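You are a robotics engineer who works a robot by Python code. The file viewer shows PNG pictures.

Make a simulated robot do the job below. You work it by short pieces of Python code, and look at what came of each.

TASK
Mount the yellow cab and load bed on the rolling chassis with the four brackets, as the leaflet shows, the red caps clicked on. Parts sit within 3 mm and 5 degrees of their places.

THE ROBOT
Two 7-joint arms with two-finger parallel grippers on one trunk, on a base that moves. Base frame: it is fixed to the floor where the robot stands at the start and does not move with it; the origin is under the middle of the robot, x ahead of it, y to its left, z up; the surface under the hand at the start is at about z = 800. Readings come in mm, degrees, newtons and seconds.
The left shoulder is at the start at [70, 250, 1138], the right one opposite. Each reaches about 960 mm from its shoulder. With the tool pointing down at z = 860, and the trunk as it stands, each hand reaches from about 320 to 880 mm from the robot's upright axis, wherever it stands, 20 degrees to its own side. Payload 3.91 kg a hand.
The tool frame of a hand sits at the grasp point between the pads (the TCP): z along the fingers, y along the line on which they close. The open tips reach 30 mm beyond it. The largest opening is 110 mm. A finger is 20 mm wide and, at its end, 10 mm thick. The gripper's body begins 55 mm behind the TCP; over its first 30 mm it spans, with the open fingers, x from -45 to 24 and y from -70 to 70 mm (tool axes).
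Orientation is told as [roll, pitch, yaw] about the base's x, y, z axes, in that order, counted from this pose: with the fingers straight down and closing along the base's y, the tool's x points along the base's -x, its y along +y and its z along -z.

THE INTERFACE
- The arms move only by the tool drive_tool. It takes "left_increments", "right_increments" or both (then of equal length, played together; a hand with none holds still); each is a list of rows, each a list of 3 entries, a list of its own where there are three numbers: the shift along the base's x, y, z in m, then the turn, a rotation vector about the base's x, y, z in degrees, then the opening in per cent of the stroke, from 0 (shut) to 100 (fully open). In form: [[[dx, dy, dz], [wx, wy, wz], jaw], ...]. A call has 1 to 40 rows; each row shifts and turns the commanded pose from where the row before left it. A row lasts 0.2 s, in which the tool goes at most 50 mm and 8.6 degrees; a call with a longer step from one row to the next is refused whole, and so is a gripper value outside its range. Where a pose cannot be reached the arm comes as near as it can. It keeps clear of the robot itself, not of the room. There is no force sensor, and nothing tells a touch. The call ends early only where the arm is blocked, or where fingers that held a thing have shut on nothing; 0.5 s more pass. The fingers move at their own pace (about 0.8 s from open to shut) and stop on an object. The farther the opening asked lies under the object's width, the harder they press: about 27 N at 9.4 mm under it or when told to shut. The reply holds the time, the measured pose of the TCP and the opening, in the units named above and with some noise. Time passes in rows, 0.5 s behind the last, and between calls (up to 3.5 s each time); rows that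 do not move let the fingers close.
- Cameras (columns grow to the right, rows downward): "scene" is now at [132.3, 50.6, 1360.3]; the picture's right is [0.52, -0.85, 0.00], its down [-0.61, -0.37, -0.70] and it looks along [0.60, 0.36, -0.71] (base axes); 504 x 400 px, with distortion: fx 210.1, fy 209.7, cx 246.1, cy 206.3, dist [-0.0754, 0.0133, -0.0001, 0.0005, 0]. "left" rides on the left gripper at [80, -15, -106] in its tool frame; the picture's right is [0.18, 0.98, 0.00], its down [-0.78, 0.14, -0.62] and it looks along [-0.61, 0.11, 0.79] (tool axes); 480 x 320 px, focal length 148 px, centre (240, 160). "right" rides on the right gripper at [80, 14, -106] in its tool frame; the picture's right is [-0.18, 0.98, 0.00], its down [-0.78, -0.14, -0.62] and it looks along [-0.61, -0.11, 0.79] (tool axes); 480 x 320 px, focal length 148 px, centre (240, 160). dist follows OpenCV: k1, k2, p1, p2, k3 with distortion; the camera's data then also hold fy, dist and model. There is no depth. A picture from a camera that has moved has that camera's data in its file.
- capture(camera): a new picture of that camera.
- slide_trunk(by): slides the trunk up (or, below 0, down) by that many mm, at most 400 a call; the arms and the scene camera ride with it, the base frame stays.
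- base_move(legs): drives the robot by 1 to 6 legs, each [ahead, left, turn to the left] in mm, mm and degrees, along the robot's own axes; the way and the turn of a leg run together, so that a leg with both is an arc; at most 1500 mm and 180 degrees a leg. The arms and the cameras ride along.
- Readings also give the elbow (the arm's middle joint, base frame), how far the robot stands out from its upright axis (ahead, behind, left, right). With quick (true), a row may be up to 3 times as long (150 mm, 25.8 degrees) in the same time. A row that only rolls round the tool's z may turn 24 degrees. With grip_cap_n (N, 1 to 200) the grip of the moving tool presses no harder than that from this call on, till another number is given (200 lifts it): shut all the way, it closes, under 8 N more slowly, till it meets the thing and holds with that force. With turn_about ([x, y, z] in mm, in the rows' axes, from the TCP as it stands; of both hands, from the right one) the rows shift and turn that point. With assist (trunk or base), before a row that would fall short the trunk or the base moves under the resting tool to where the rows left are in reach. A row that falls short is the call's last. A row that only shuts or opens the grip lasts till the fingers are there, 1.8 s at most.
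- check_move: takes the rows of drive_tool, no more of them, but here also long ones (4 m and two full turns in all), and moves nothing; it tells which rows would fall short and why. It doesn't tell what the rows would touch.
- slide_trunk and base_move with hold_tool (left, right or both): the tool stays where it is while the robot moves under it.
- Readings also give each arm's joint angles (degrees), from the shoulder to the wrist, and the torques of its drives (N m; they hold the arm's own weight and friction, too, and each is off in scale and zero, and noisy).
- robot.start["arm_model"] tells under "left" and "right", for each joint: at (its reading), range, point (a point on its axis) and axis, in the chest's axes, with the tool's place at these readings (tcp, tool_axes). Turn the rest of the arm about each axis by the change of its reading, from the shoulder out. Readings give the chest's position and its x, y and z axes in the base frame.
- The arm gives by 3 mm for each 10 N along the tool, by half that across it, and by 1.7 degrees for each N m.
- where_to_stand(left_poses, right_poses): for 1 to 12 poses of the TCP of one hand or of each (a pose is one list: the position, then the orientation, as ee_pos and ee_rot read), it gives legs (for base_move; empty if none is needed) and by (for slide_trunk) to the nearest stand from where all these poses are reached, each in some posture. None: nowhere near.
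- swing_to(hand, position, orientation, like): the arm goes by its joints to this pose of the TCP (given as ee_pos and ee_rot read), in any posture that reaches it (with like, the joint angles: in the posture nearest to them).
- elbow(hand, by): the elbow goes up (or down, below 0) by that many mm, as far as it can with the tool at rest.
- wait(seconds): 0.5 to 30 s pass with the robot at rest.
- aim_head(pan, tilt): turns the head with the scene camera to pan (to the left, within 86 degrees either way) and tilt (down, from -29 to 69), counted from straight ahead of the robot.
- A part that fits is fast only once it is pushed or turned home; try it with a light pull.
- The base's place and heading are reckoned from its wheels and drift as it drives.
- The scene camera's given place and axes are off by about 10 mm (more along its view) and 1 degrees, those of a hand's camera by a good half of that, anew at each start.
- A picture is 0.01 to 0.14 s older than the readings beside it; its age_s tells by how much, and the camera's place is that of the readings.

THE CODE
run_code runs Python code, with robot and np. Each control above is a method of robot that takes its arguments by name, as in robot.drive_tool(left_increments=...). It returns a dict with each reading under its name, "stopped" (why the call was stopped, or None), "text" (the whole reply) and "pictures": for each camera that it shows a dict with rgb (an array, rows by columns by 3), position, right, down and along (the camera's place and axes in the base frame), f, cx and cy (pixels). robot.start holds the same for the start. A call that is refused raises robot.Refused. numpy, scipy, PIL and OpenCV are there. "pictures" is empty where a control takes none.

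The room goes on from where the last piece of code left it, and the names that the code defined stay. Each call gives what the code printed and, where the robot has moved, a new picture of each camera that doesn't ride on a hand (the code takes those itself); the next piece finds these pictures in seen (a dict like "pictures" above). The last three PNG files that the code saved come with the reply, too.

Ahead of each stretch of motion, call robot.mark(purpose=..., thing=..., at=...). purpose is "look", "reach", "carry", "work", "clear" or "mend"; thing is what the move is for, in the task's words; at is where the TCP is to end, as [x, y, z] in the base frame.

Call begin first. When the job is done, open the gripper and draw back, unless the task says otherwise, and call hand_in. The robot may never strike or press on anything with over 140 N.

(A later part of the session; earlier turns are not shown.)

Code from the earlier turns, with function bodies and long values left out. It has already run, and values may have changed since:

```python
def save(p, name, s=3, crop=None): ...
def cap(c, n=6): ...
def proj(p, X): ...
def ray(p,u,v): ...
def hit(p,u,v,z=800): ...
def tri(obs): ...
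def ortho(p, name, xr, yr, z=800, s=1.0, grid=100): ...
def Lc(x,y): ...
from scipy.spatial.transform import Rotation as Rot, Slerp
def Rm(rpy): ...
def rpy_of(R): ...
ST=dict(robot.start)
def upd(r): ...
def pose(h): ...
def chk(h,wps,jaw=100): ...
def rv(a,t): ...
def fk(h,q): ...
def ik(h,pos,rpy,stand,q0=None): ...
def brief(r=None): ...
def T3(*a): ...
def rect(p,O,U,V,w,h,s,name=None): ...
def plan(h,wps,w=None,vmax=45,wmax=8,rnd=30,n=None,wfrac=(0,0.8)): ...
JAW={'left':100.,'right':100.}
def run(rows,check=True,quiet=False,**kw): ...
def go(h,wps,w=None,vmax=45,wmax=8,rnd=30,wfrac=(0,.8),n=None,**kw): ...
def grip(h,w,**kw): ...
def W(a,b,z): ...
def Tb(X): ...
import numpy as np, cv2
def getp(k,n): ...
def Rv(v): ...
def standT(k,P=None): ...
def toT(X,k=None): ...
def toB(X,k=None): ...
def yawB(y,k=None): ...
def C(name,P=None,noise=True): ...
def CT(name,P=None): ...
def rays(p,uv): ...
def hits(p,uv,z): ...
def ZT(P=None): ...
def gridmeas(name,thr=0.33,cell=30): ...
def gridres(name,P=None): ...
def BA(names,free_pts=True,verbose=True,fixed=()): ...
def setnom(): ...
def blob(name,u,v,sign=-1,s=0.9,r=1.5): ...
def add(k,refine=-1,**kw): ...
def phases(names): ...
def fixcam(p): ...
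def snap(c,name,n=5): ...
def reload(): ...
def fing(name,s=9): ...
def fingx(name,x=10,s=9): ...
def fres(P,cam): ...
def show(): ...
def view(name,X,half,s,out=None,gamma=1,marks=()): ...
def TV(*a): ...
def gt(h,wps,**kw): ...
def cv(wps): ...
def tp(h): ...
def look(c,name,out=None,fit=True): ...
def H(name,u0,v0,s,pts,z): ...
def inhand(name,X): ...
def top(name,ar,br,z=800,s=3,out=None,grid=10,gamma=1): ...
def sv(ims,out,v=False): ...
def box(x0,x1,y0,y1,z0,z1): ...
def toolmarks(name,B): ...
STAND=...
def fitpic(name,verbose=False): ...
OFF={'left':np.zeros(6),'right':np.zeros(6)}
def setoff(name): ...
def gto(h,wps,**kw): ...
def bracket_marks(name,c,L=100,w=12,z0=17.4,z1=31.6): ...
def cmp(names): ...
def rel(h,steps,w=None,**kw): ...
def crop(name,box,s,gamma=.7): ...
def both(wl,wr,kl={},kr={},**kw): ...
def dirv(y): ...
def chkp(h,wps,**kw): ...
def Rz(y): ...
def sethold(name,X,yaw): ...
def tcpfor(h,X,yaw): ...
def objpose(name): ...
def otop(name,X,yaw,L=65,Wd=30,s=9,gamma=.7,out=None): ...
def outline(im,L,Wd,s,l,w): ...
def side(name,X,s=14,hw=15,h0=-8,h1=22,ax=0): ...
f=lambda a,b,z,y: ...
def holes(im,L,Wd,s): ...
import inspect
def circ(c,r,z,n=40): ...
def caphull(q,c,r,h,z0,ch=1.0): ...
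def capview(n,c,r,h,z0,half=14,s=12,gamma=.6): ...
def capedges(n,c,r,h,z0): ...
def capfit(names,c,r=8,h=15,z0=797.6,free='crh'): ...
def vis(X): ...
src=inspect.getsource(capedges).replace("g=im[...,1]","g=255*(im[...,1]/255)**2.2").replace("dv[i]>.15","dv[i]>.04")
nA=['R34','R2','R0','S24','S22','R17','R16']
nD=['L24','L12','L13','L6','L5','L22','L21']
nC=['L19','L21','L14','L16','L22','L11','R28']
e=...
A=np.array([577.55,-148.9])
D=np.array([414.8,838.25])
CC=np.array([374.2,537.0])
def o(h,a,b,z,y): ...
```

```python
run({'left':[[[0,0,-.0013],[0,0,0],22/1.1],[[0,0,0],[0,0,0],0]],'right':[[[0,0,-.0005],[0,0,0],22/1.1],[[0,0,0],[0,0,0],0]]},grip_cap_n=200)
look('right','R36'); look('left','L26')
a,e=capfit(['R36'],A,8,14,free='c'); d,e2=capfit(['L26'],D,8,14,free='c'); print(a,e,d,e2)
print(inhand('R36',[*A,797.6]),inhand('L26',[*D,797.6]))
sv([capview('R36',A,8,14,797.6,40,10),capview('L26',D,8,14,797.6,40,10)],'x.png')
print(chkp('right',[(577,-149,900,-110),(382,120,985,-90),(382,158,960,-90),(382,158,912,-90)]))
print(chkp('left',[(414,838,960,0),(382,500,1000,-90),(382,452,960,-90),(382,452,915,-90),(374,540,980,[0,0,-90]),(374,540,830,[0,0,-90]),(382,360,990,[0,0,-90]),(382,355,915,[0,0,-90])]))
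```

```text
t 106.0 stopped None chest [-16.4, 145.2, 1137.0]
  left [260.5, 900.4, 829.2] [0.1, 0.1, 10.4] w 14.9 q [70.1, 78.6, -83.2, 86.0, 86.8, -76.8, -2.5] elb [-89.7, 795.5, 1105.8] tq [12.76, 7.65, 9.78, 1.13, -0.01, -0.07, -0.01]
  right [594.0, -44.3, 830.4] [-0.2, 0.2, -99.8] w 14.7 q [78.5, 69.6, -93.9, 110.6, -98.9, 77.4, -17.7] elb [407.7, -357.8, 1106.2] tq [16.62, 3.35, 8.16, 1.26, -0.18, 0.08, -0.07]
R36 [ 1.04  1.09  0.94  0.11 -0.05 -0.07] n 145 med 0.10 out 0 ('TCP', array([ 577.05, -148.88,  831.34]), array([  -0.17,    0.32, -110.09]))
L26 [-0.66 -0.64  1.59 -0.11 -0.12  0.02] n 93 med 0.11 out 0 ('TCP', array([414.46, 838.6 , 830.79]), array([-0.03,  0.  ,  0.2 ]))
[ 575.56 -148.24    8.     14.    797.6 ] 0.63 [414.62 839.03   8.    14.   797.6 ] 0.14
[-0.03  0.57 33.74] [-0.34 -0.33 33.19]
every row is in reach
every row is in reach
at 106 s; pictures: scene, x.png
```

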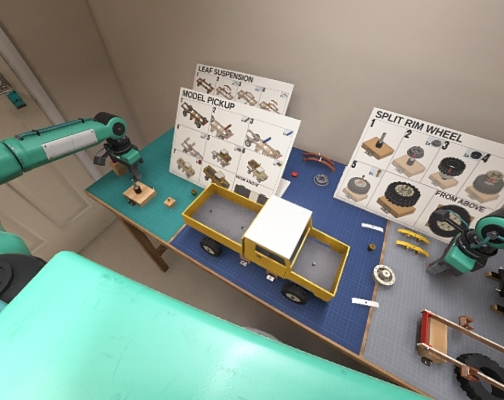

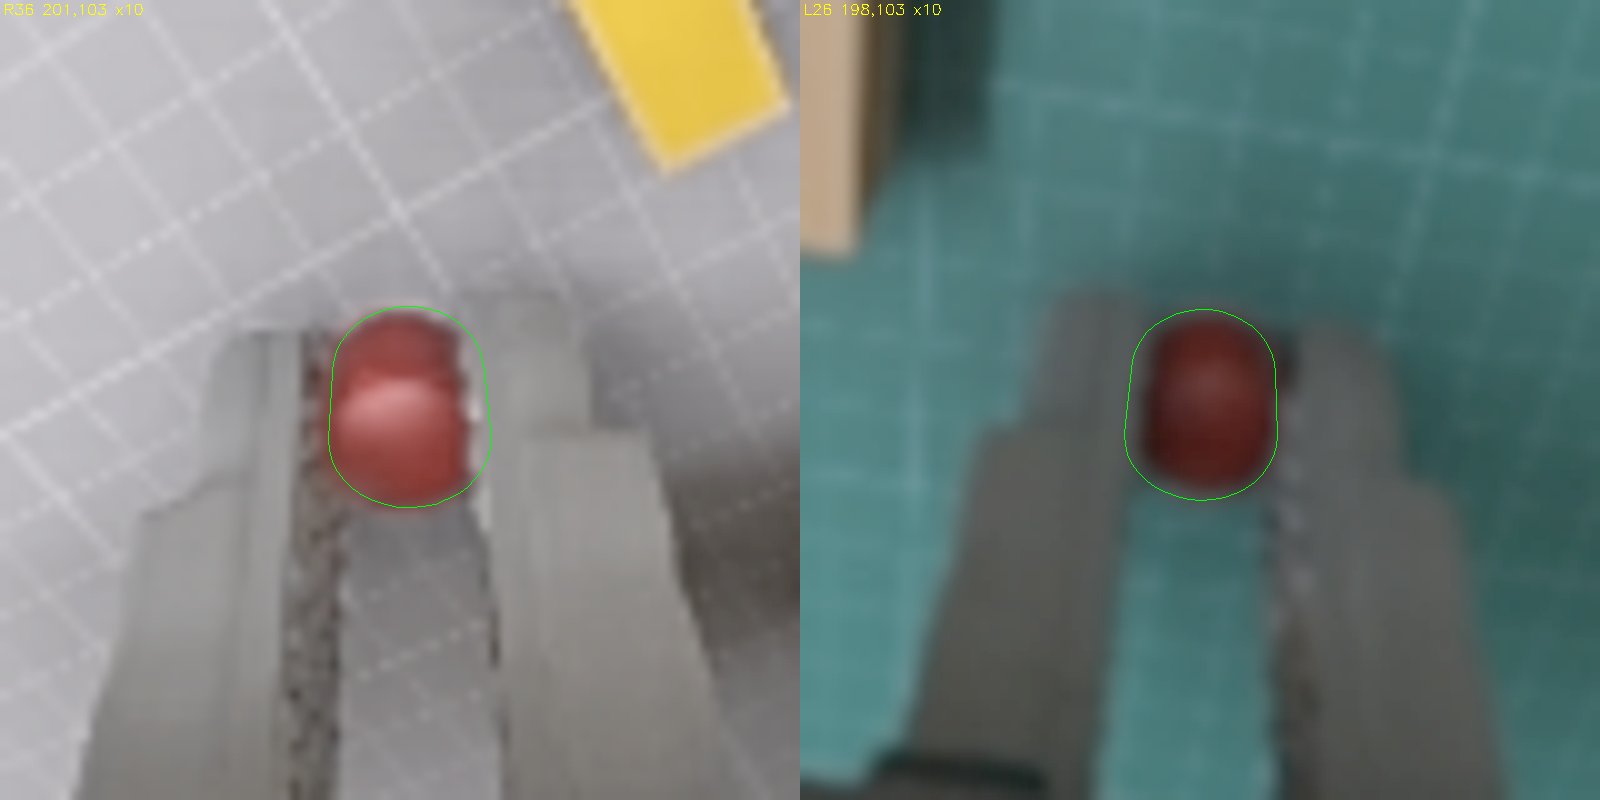

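```python
CAPH={'right':np.array([-.05,.15,33.75]),'left':np.array([-.3,.05,33.2])}
def cappos(n): q=C(n); return q['T']+q['RT']@CAPH[q['cam']]
OFF['right']=np.array([.8,0,-.3,0,0,0]); OFF['left']=np.array([0,-.3,.6,0,0,0])
robot.mark(purpose='carry',thing='red caps',at=list(toB([381.8,158.6,932])))
wr=[(576,-150,905,-110),(480,20,992,-110),o('right',381.8,158.6,992,-110),o('right',381.8,158.6,932,-110)]
wl=[(415.5,839,910,0),(400,680,992,-42),o('left',381.8,451.8,992,-90),o('left',381.8,451.8,940,-90)]
both(wl,wr,dict(rnd=30,vmax=40),dict(rnd=30,vmax=40))
look('right','R37','r.png'); look('left','L27','l.png'); look('scene','S25')
print(cappos('R37'),cappos('L27'))
```

```text
t 109.7 stopped None chest [-16.1, 145.8, 1137.2]
  left [296.8, 513.7, 942.6] [-0.2, -0.1, -80.0] w 14.9 q [79.2, 58.6, -78.6, 131.7, 87.3, -95.3, -28.1] elb [50.4, 786.7, 1097.8] tq [16.08, 2.09, 8.87, 1.22, 0.09, -0.21, 0.11]
  right [348.4, 223.9, 934.9] [0.0, 0.0, -100.0] w 14.7 q [88.5, 27.5, -90.8, 130.8, -92.2, 89.9, 43.7] elb [533.9, -98.0, 1129.0] tq [21.07, -0.02, 7.1, 0.18, -0.12, 0.15, -0.11]
R37 [ 0.68  1.42 -0.73 -0.02 -0.2   0.21] n 111 med 0.16 out 1 ('TCP', array([382.64, 159.02, 934.17]), array([   0.2 ,    0.01, -110.01]))
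L27 [ 0.21  0.3  -0.34  0.01 -0.02 -0.04] n 25 med 0.11 out 0 ('TCP', array([382.6 , 452.36, 942.26]), array([ -0.18,  -0.09, -90.26]))
S25 [ 0.04 -0.08 -0.19  0.03 -0.04  0.01] n 160 med 0.20 out 0 
[382.87 158.89 900.42] [382.55 452.01 909.06]
at 110 s; pictures: scene, r.png, l.png
```

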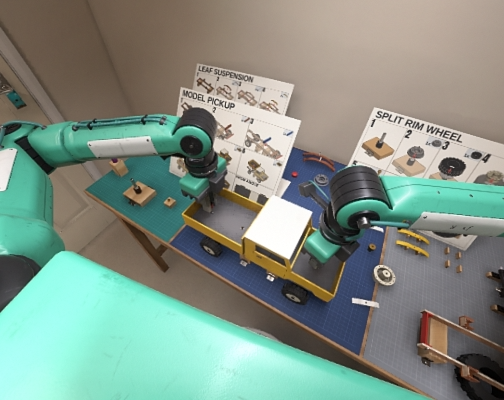

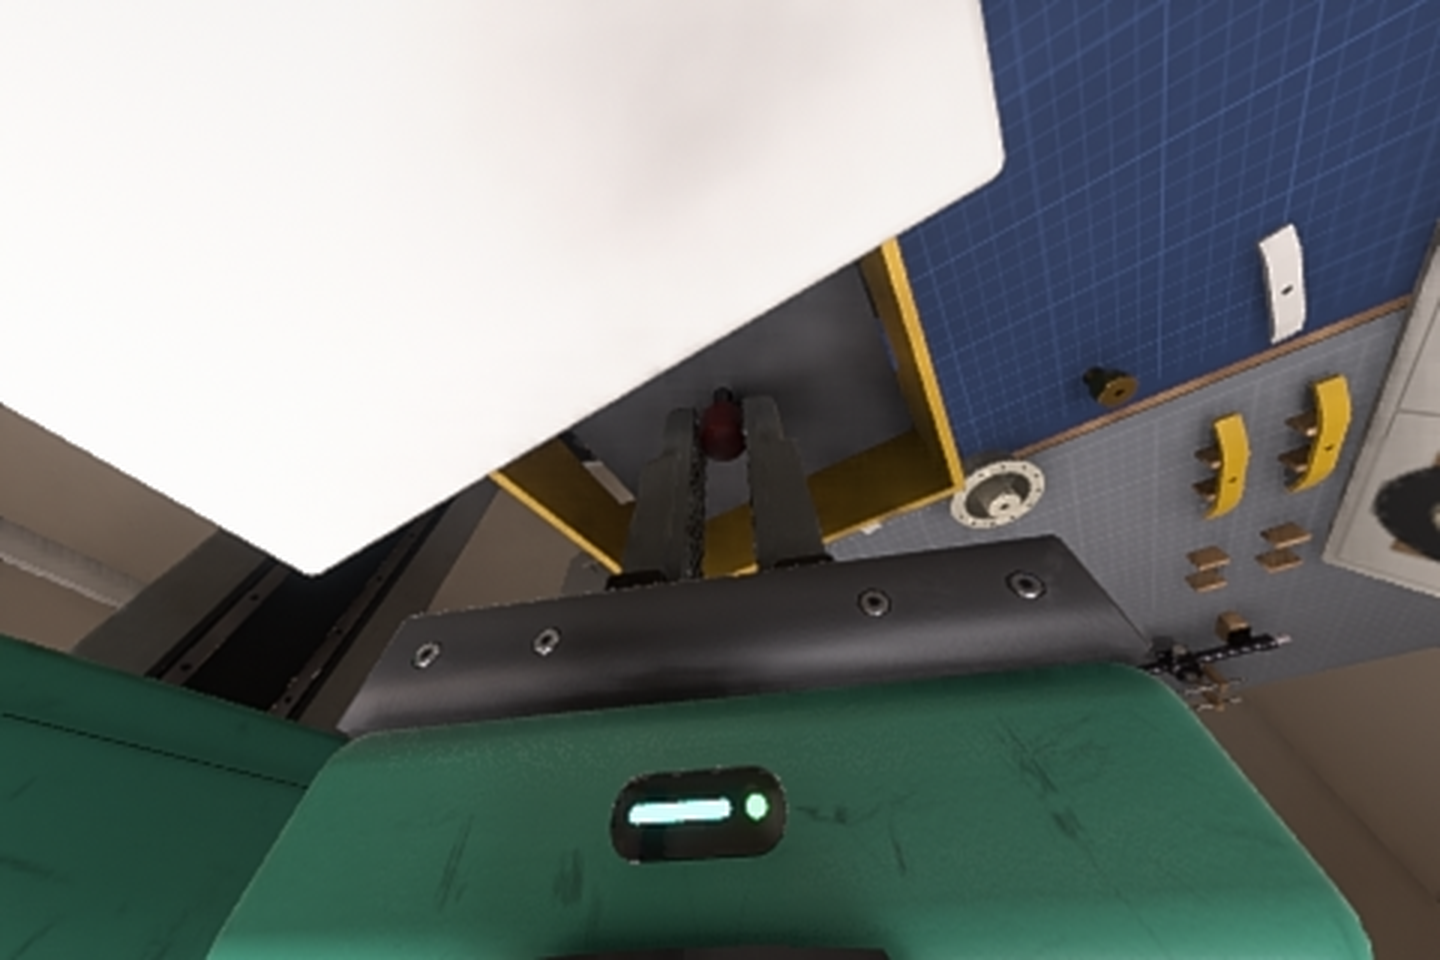

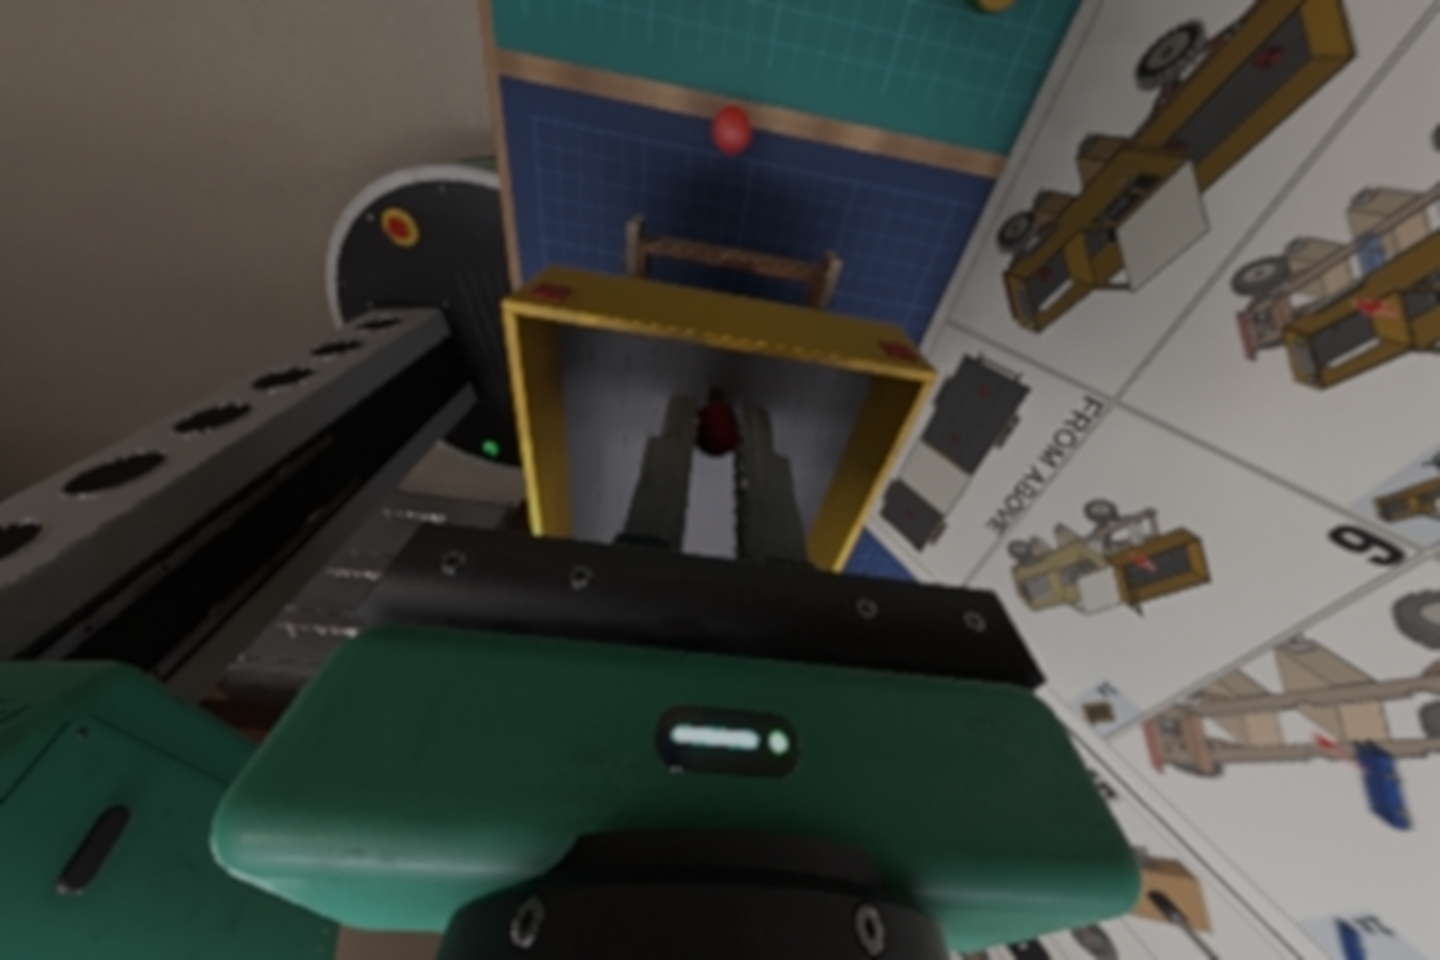

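```python
PIN={'cab':np.array([381.8,158.6,879.]),'front':np.array([381.7,351.7,888.]),'rear':np.array([381.8,451.8,888.])}
def hullL(n,c,r,h,z0,ch=1.0):
    hu,uv,P=caphull(C(n),c,r,h,z0,ch); return P[np.r_[hu.vertices,hu.vertices[0]]]
def pinview(n,pin,cap=None,half=22,s=20,gamma=.45,mk=True):
    p=PIN[pin]; m=[circ(p,3.75,p[2])]
    if cap is not None: m.append(hullL(n,cap,8,14,cap[2]))
    return view(n,p+[0,0,10],half,s,gamma=gamma,marks=m if mk else [])
sv([pinview('R37','cab',cappos('R37')),pinview('L27','rear',cappos('L27'))],'x.png')
sv([pinview('S24','cab',None,12,20),pinview('S24','rear',None,12,20),pinview('S25','cab',cappos('R37'),12,20),pinview('S25','rear',cappos('L27'),12,20)],'y.png')
print(capfit(['L27'],CC,8,14,free='cr'))
```

```text
(array([373.89, 534.96,   9.59,  14.  , 797.6 ]), 0.27)
at 110 s; pictures: x.png, y.png
```

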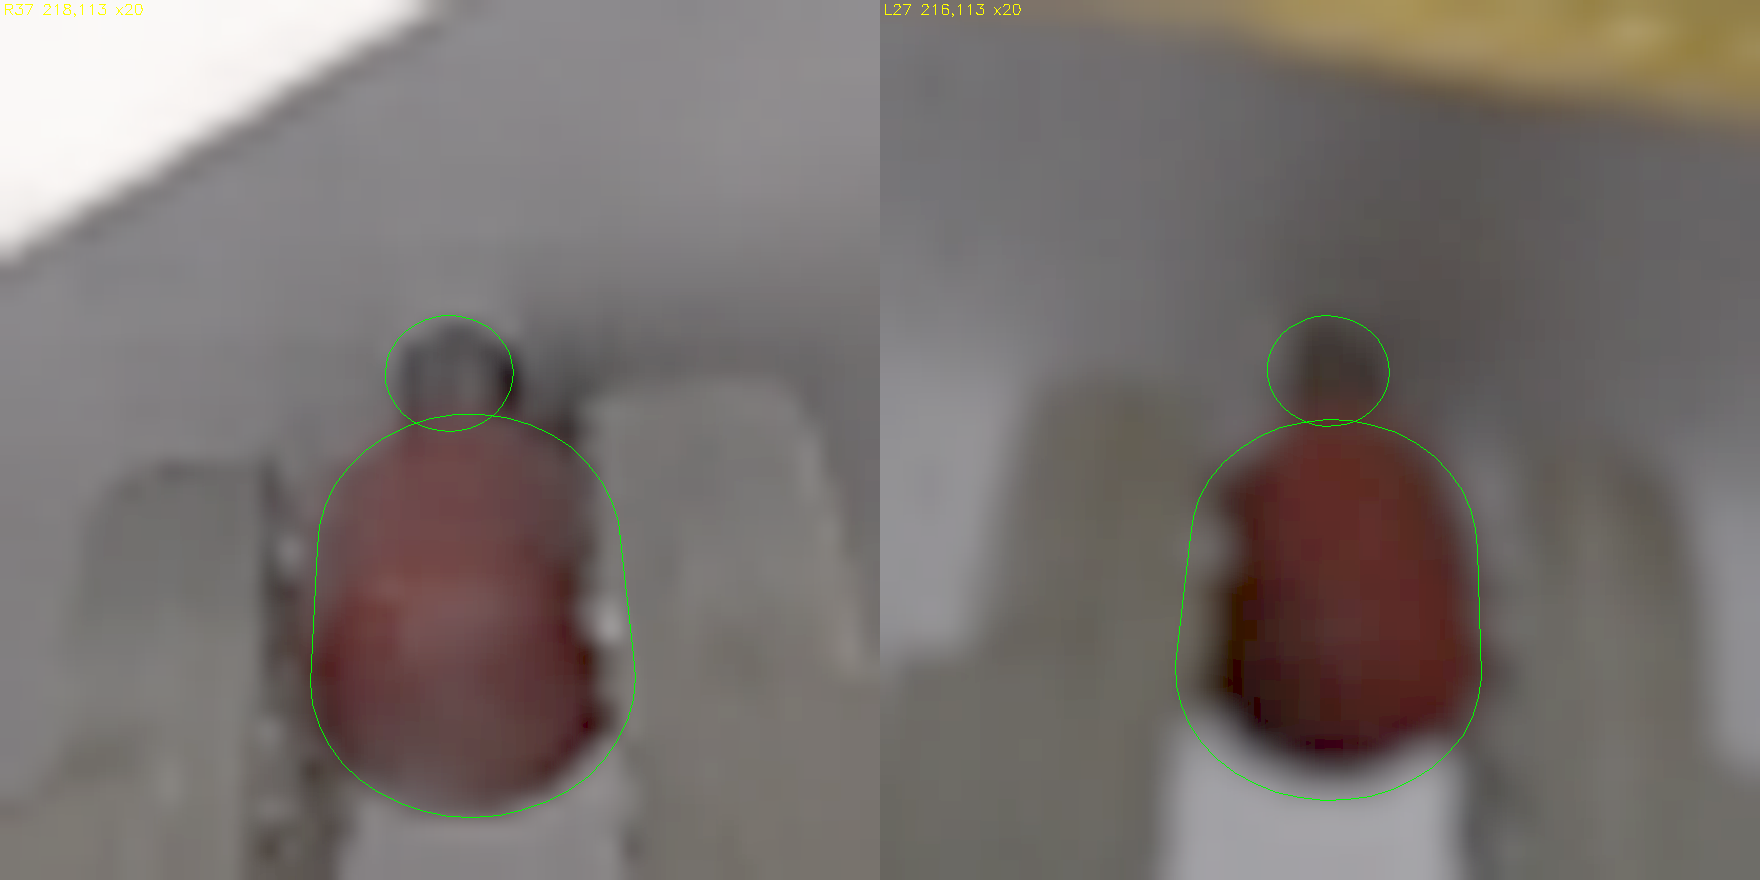

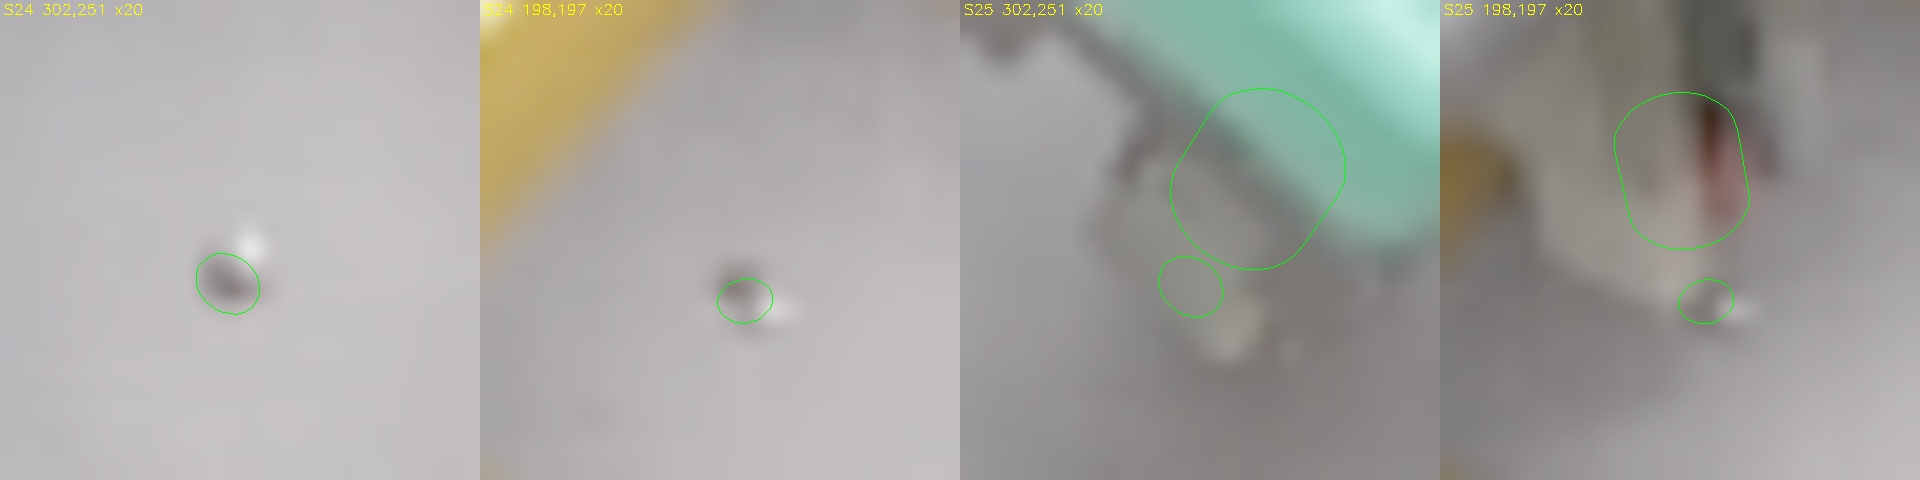

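```python
PIN['cab'][:2]=382.1,158.5; PIN['rear'][:2]=382.1,451.8
def relrows(h,steps,w=None):
    R=standT(STAND)[0]; rows=[]
    for s in steps:
        s=np.r_[s,np.zeros(6-len(s))]
        rows.append([[float(v) for v in R.T@s[:3]/1000],[float(v) for v in R.T@s[3:]],JAW[h] if w is None else w/1.1])
    return rows
robot.mark(purpose='carry',thing='red caps',at=list(toB([382,158.5,922])))
run({'right':relrows('right',[(-.6,-.4,-4),(0,0,-4),(0,0,-2.5)]),'left':relrows('left',[(-.4,-.2,-4),(0,0,-4),(0,0,-2.5)])})
look('right','R38'); look('left','L28')
print(cappos('R38'),cappos('L28'))
sv([pinview('R38','cab',cappos('R38')),pinview('L28','rear',cappos('L28'))],'x.png')
```

```text
t 110.7 stopped None chest [-16.0, 145.8, 1137.2]
  right [346.3, 224.0, 923.4] [0.0, 0.0, -100.0] w 14.7 q [87.5, 27.3, -91.7, 130.8, -93.8, 89.4, 43.9] elb [536.3, -94.8, 1120.6] tq [21.19, 0.19, 7.05, 0.67, -0.16, 0.09, -0.07]
  left [297.2, 512.6, 931.5] [-0.1, -0.1, -80.0] w 14.9 q [78.0, 58.7, -79.2, 131.7, 85.8, -94.5, -28.2] elb [48.1, 793.1, 1096.1] tq [14.7, 2.52, 8.14, 1.41, 0.03, -0.08, 0.01]
R38 [ 1.62  1.52  0.21 -0.03 -0.22  0.2 ] n 106 med 0.16 out 0 ('TCP', array([381.53, 159.43, 923.61]), array([   0.22,    0.01, -110.02]))
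L28 [-0.29  0.96 -0.35  0.06  0.02 -0.  ] n 23 med 0.14 out 0 ('TCP', array([382.43, 451.95, 931.15]), array([ -0.11,  -0.03, -90.22]))
[381.78 159.29 889.86] [382.42 451.63 897.95]
at 111 s; pictures: scene, x.png
```

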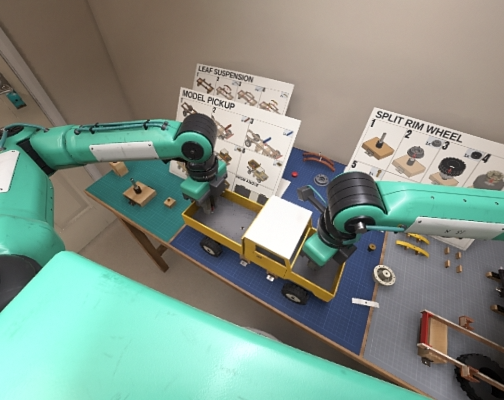

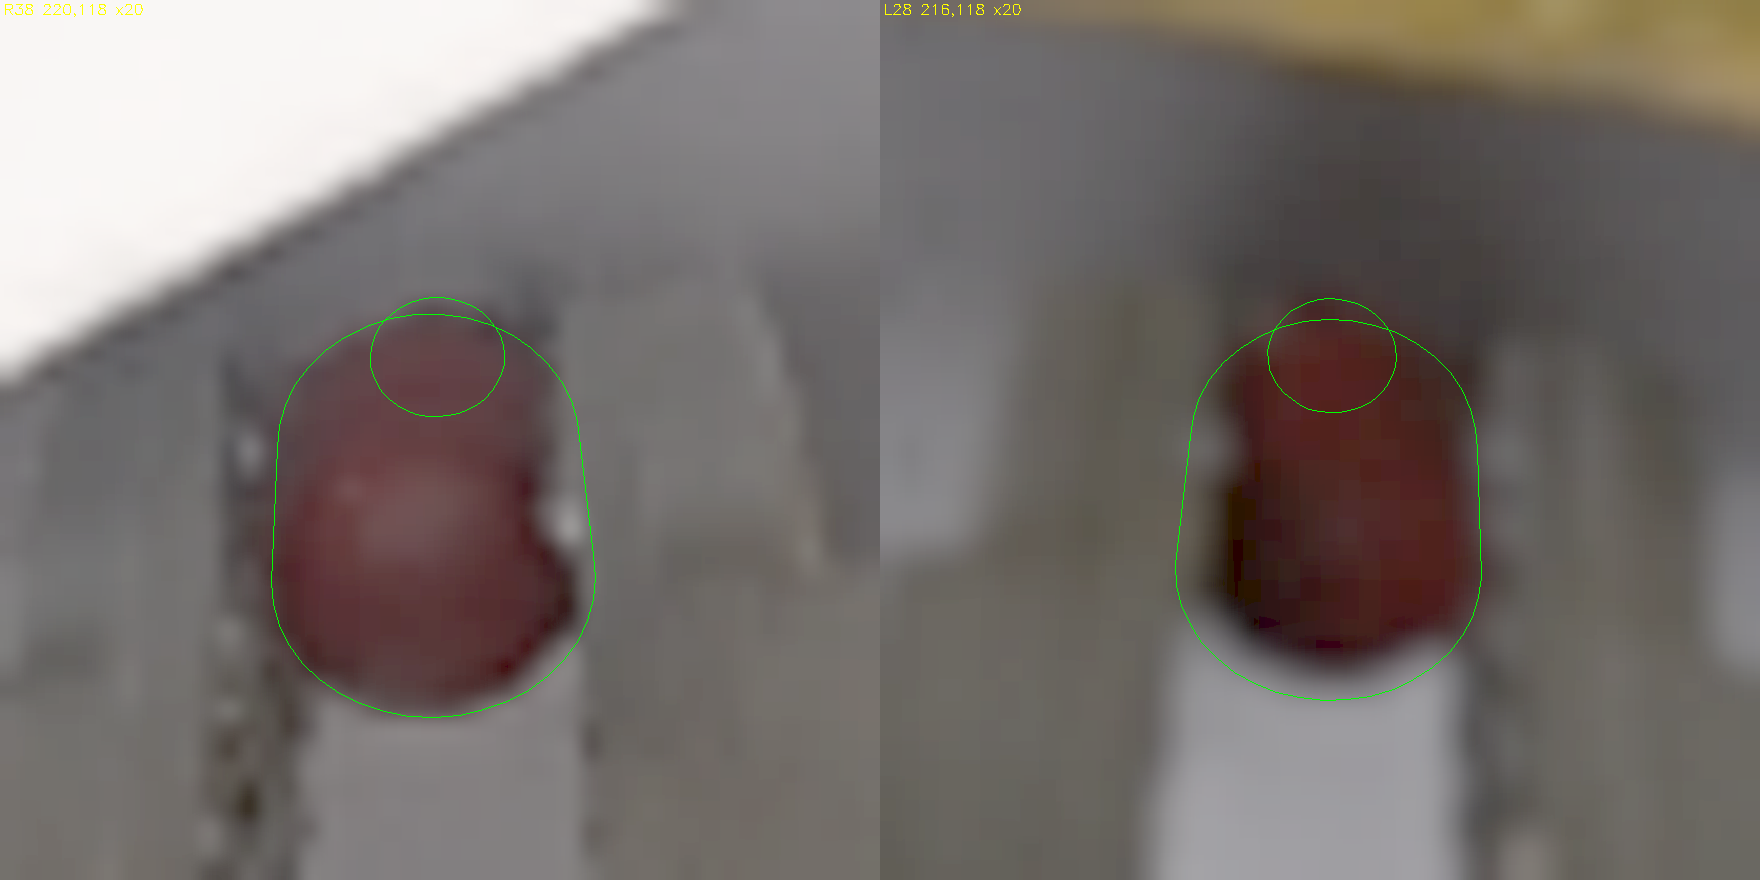

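```python
def reads(n=8):
    o=[robot.capture(camera='left') for i in range(n)]
    return {k:np.mean([x[k] for x in o],0) for k in o[0] if ('torques' in k or 'angles' in k or 'ee_pos' in k or 'chest' in k) and not isinstance(o[0][k],(str,dict))}
r0=reads(); print({k:np.round(v,2) for k,v in r0.items()})
print(robot.start['arm_model']['right'])
```

```text
{}
{'at': [85.83, 1.18, -66.54, 87.45, -95.74, 113.0, -95.77], 'range': [[-66.0, 170.0], [-23.0, 147.0], [-147.0, 147.0], [2.0, 144.0], [-164.0, 164.0], [-115.0, 115.0], [-172.0, 172.0]], 'point': [[66.7, -176.8, 0.2], [66.7, -252.4, 0.0], [186.4, -254.9, -8.4], [466.5, -242.3, -20.0], [497.2, -135.2, 24.9], [520.1, 94.8, 124.1], [520.4, 95.0, 69.1]], 'axis': [[0.0, -1.0, -0.0021], [-0.0698, 0.0021, -0.9976], [0.9973, -0.0205, -0.0698], [0.0558, -0.3999, 0.9148], [0.0911, 0.9145, 0.3942], [-0.9949, 0.101, -0.0045], [0.0048, 0.0034, -1.0]], 'slides': [False, False, False, False, False, False, False], 'tcp': [521.0, 95.5, -65.9], 'tool_axes': [[-1.0, 0.0005, -0.0048], [0.0005, 1.0, 0.0034], [0.0048, 0.0034, -1.0]]}
at 111 s; pictures: none, as the robot has not moved
```

```python
print([k for k in ST])
def jac(h,q):
    m=robot.start['arm_model'][h]; R=np.eye(3); t=np.zeros(3); ax=[];pt=[]
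    for i in range(7):
        a=R@np.array(m['axis'][i]); p=R@np.array(m['point'][i])+t; ax.append(a); pt.append(p)
        Ri=Rot.from_rotvec(a*np.radians(q[i]-m['at'][i])).as_matrix(); R=Ri@R; t=Ri@(t-p)+p
    T=R@np.array(m['tcp'])+t+33*R@np.array(m['tool_axes'][2])
    return np.array([np.cross(a,T-p)/1000 for a,p in zip(ax,pt)])
TQ0={}
def tare(h): TQ0[h]=np.array(ST[h+'_joint torques'],float)
def force(h):
    J=jac(h,ST[h+'_joint angles']); W=1/np.array([.7,.5,.4,.3,.1,.1,.1]); d=np.array(ST[h+'_joint torques'])-TQ0[h]
    F=-np.linalg.lstsq(J*W[:,None],d*W,rcond=None)[0]
    return np.round(Rz(10.2)@F,1)   # on the tool, table frame
tare('left'); tare('right'); TQ0['left']=(TQ0['left']+[16.08,2.09,8.87,1.22,0.09,-0.21,0.11])/2
robot.mark(purpose='work',thing='red cap on the cab',at=list(toB([382,158.5,912.8])))
rel('right',[(.2,-.6,-2),(0,0,-3),(0,0,-3),(0,0,-3)])
look('right','R39'); print(cappos('R39'),force('right'))
sv([pinview('R39','cab',cappos('R39')),pinview('R39','cab',cappos('R39'),mk=False)],'x.png')
```

```text
['stopped', 'text', 't', 'left_ee_pos', 'left_ee_rot', 'left_width', 'left_joint angles', 'left_joint torques', 'left_elbow', 'right_ee_pos', 'right_ee_rot', 'right_width', 'right_joint angles', 'right_joint torques', 'right_elbow', 'trunk travel left (down, up)', 'robot x, y, heading', 'stands out', 'chest position', 'chest axes', 'head pan, tilt', 'pictures', 'arm_model', "right joints allow a turn about the tool's z of", "left joints allow a turn about the tool's z of"]
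t 111.8 stopped None chest [-16.3, 145.6, 1137.2]
  right [346.6, 223.6, 913.7] [0.0, 0.0, -100.0] w 14.7 q [86.5, 27.5, -92.7, 130.7, -95.3, 89.0, 43.6] elb [534.1, -96.2, 1115.6] tq [20.17, 0.37, 6.66, -0.14, -0.5, 0.07, -0.11]
R39 [ 1.76  1.11 -0.16 -0.08 -0.17  0.22] n 93 med 0.18 out 0 ('TCP', array([381.82, 158.55, 913.54]), array([   0.18,   -0.05, -110.  ]))
[382.03 158.38 879.79] [-1.4 -0.8  2.9]
at 112 s; pictures: scene, x.png
```

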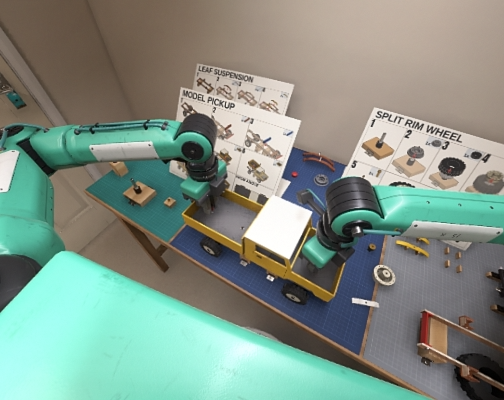

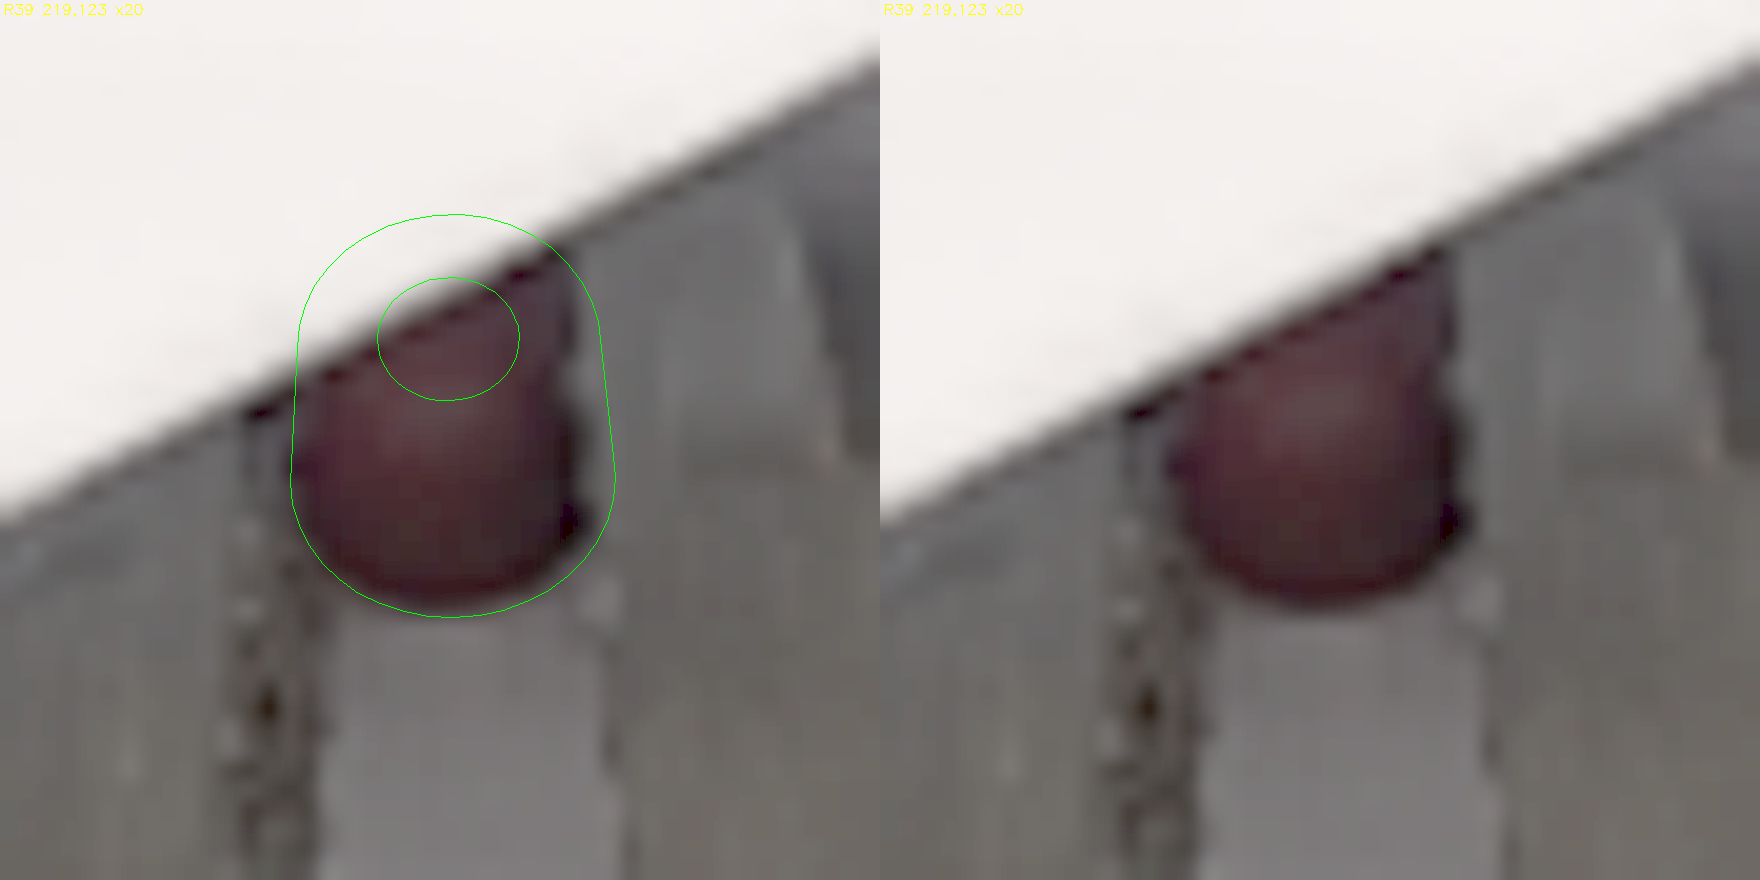

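```python
rel('right',[(0,0,-2.5),(0,0,-2.5),(0,0,-2),(0,0,0)])
look('right','R40'); print(cappos('R40'),force('right'))
sv([pinview('R40','cab',cappos('R40')),pinview('R40','cab',cappos('R40'),mk=False)],'x.png')
```

```text
t 112.6 stopped None chest [-17.5, 144.3, 1137.7]
  right [346.8, 224.5, 912.4] [0.3, 0.1, -99.9] w 14.9 q [86.3, 27.6, -92.8, 130.6, -95.8, 88.8, 43.6] elb [533.6, -96.7, 1113.6] tq [15.76, 1.13, 1.64, -0.27, -0.38, 0.07, -0.15]
R40 [ 1.52  0.16 -0.25  0.07  0.01  0.05] n 96 med 0.16 out 0 ('TCP', array([381.77, 158.5 , 912.15]), array([   0.28,    0.17, -110.07]))
[382.08 158.44 878.4 ] [-1.1 -0.4 18.1]
at 113 s; pictures: scene, x.png
```

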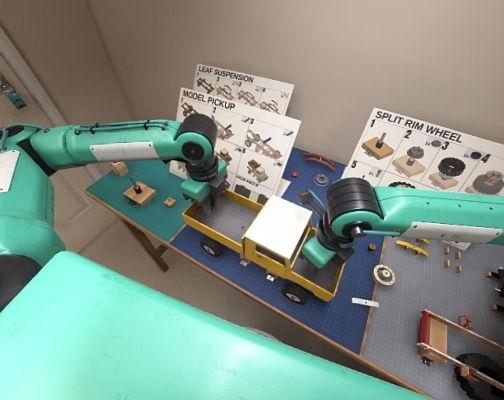

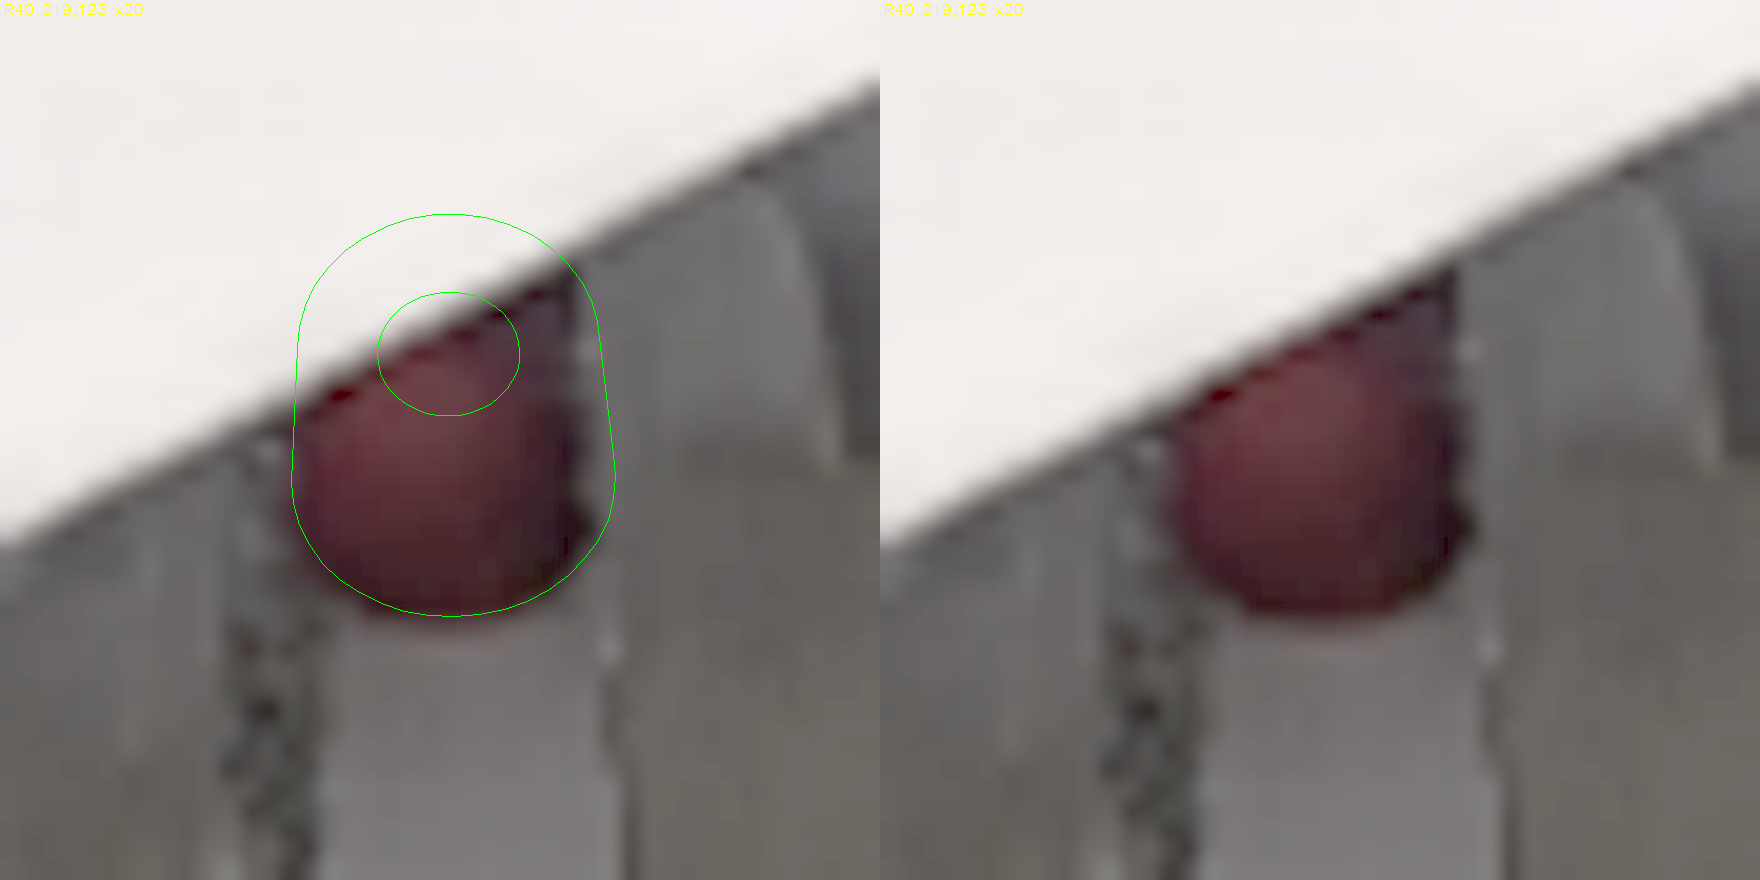

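```python
rel('right',[(0,0,-2),(0,0,-1.5)])
look('right','R41'); print(cappos('R41'),force('right')); look('scene','S26')
rel('right',[(0,0,5),(0,0,5),(0,0,2.5),(0,0,1.5)])
look('right','R42'); print(cappos('R42'),force('right')); look('scene','S27')
sv([pinview('R41','cab',cappos('R41')),pinview('R42','cab',cappos('R42'))],'x.png')
```

```text
t 113.3 stopped None chest [-17.8, 144.1, 1137.7]
  right [346.6, 224.5, 912.0] [0.3, 0.1, -99.9] w 14.5 q [86.2, 27.6, -92.8, 130.6, -95.9, 88.7, 43.5] elb [531.8, -95.4, 1114.1] tq [13.5, 1.2, -0.45, -0.98, -0.6, -0.04, -0.14]
R41 [ 1.67  0.07 -0.55  0.12  0.02  0.13] n 96 med 0.18 out 1 ('TCP', array([381.7 , 158.43, 911.45]), array([   0.26,    0.21, -109.99]))
[382.02 158.39 877.7 ] [-1.9 -1.4 25.9]
S26 [ 0.12 -0.05 -0.18  0.03 -0.03  0.01] n 156 med 0.18 out 0 
t 115.0 stopped None chest [-15.9, 144.1, 1137.0]
  right [347.1, 223.2, 916.8] [0.2, -0.1, -99.9] w 14.5 q [86.7, 27.7, -92.3, 131.1, -95.0, 89.2, 43.8] elb [531.9, -97.9, 1116.9] tq [20.3, 0.79, 6.78, 1.04, -0.17, 0.08, -0.05]
R42 [ 1.12  0.14 -0.33  0.08 -0.04  0.08] n 102 med 0.15 out 0 ('TCP', array([381.44, 157.23, 916.47]), array([   0.22,   -0.01, -110.03]))
[381.68 157.08 882.72] [0.2 0.1 1.1]
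S27 [-0.04 -0.1  -0.11  0.03 -0.03  0.02] n 159 med 0.18 out 0
at 115 s; pictures: scene, x.png
```

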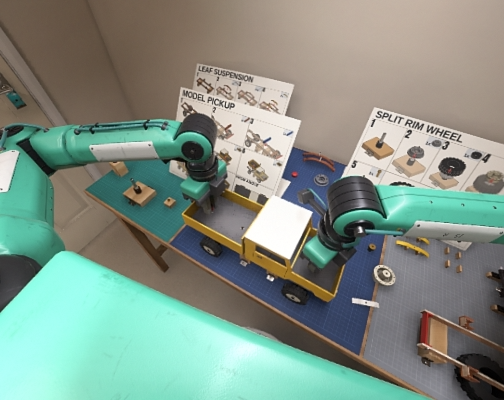

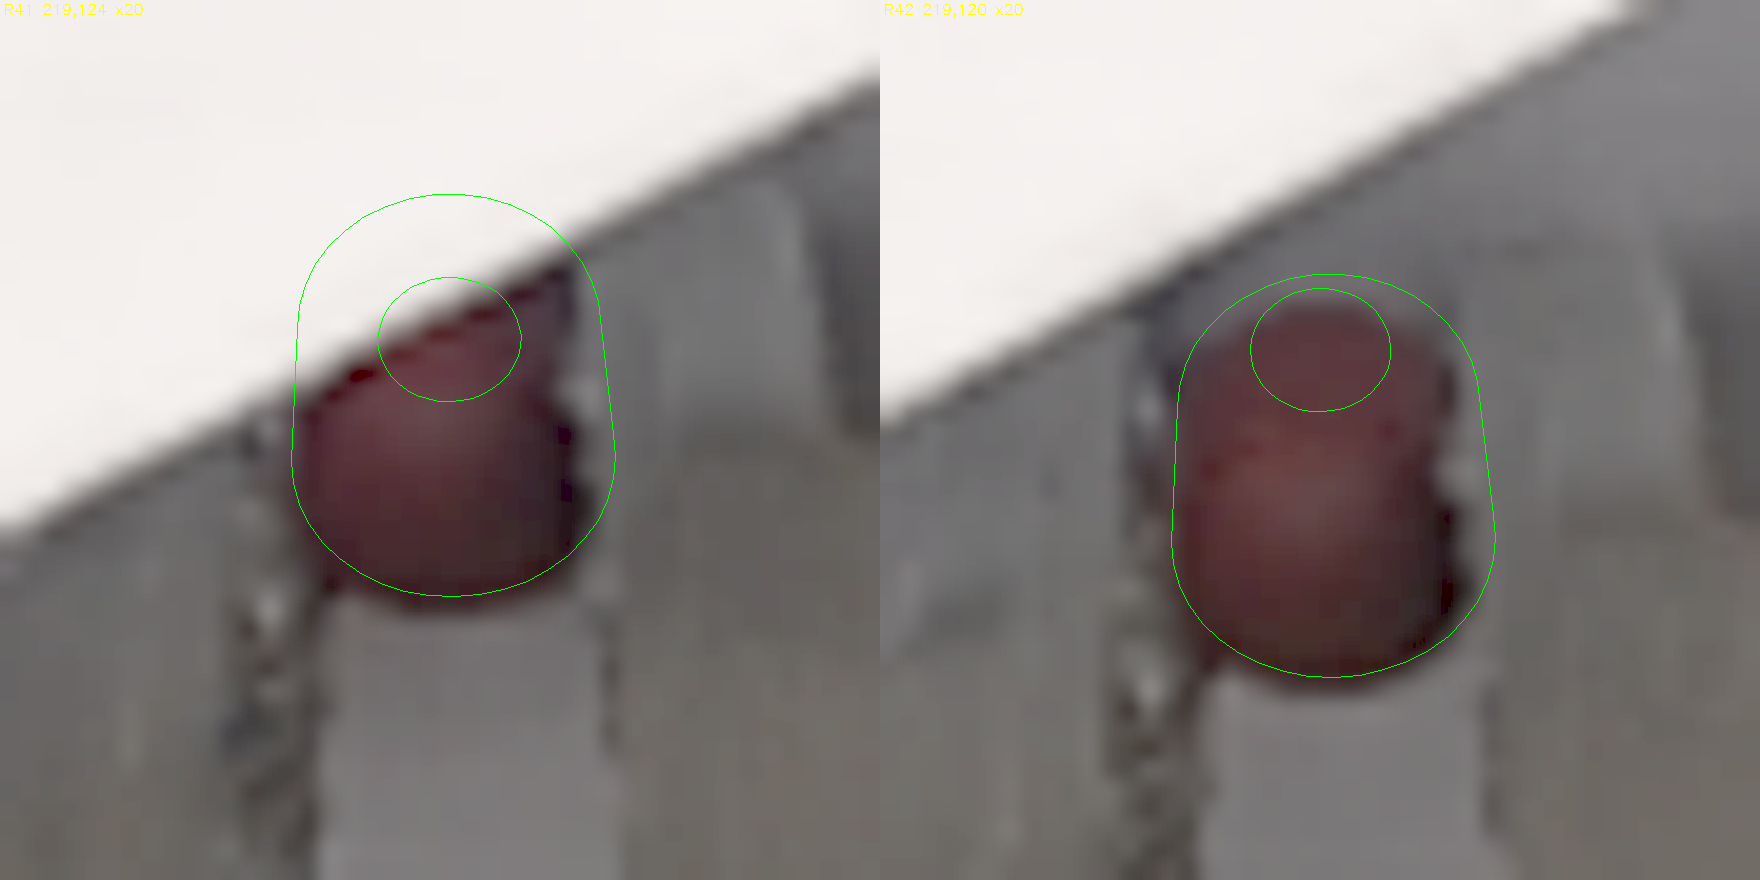

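```python
ims=[top(n,(300,470),(70,230),928,4,grid=20,gamma=.6) for n in ('R38','R41','R42')]
sv(ims,'x.png')
a=view('S26',[382,200,900],70,6);b=view('S27',[382,200,900],70,6)
d=np.clip(128+2*(a.astype(int)-b),0,255).astype(np.uint8)
sv([b,d],'y.png')
```

```text
at 115 s; pictures: x.png, y.png
```

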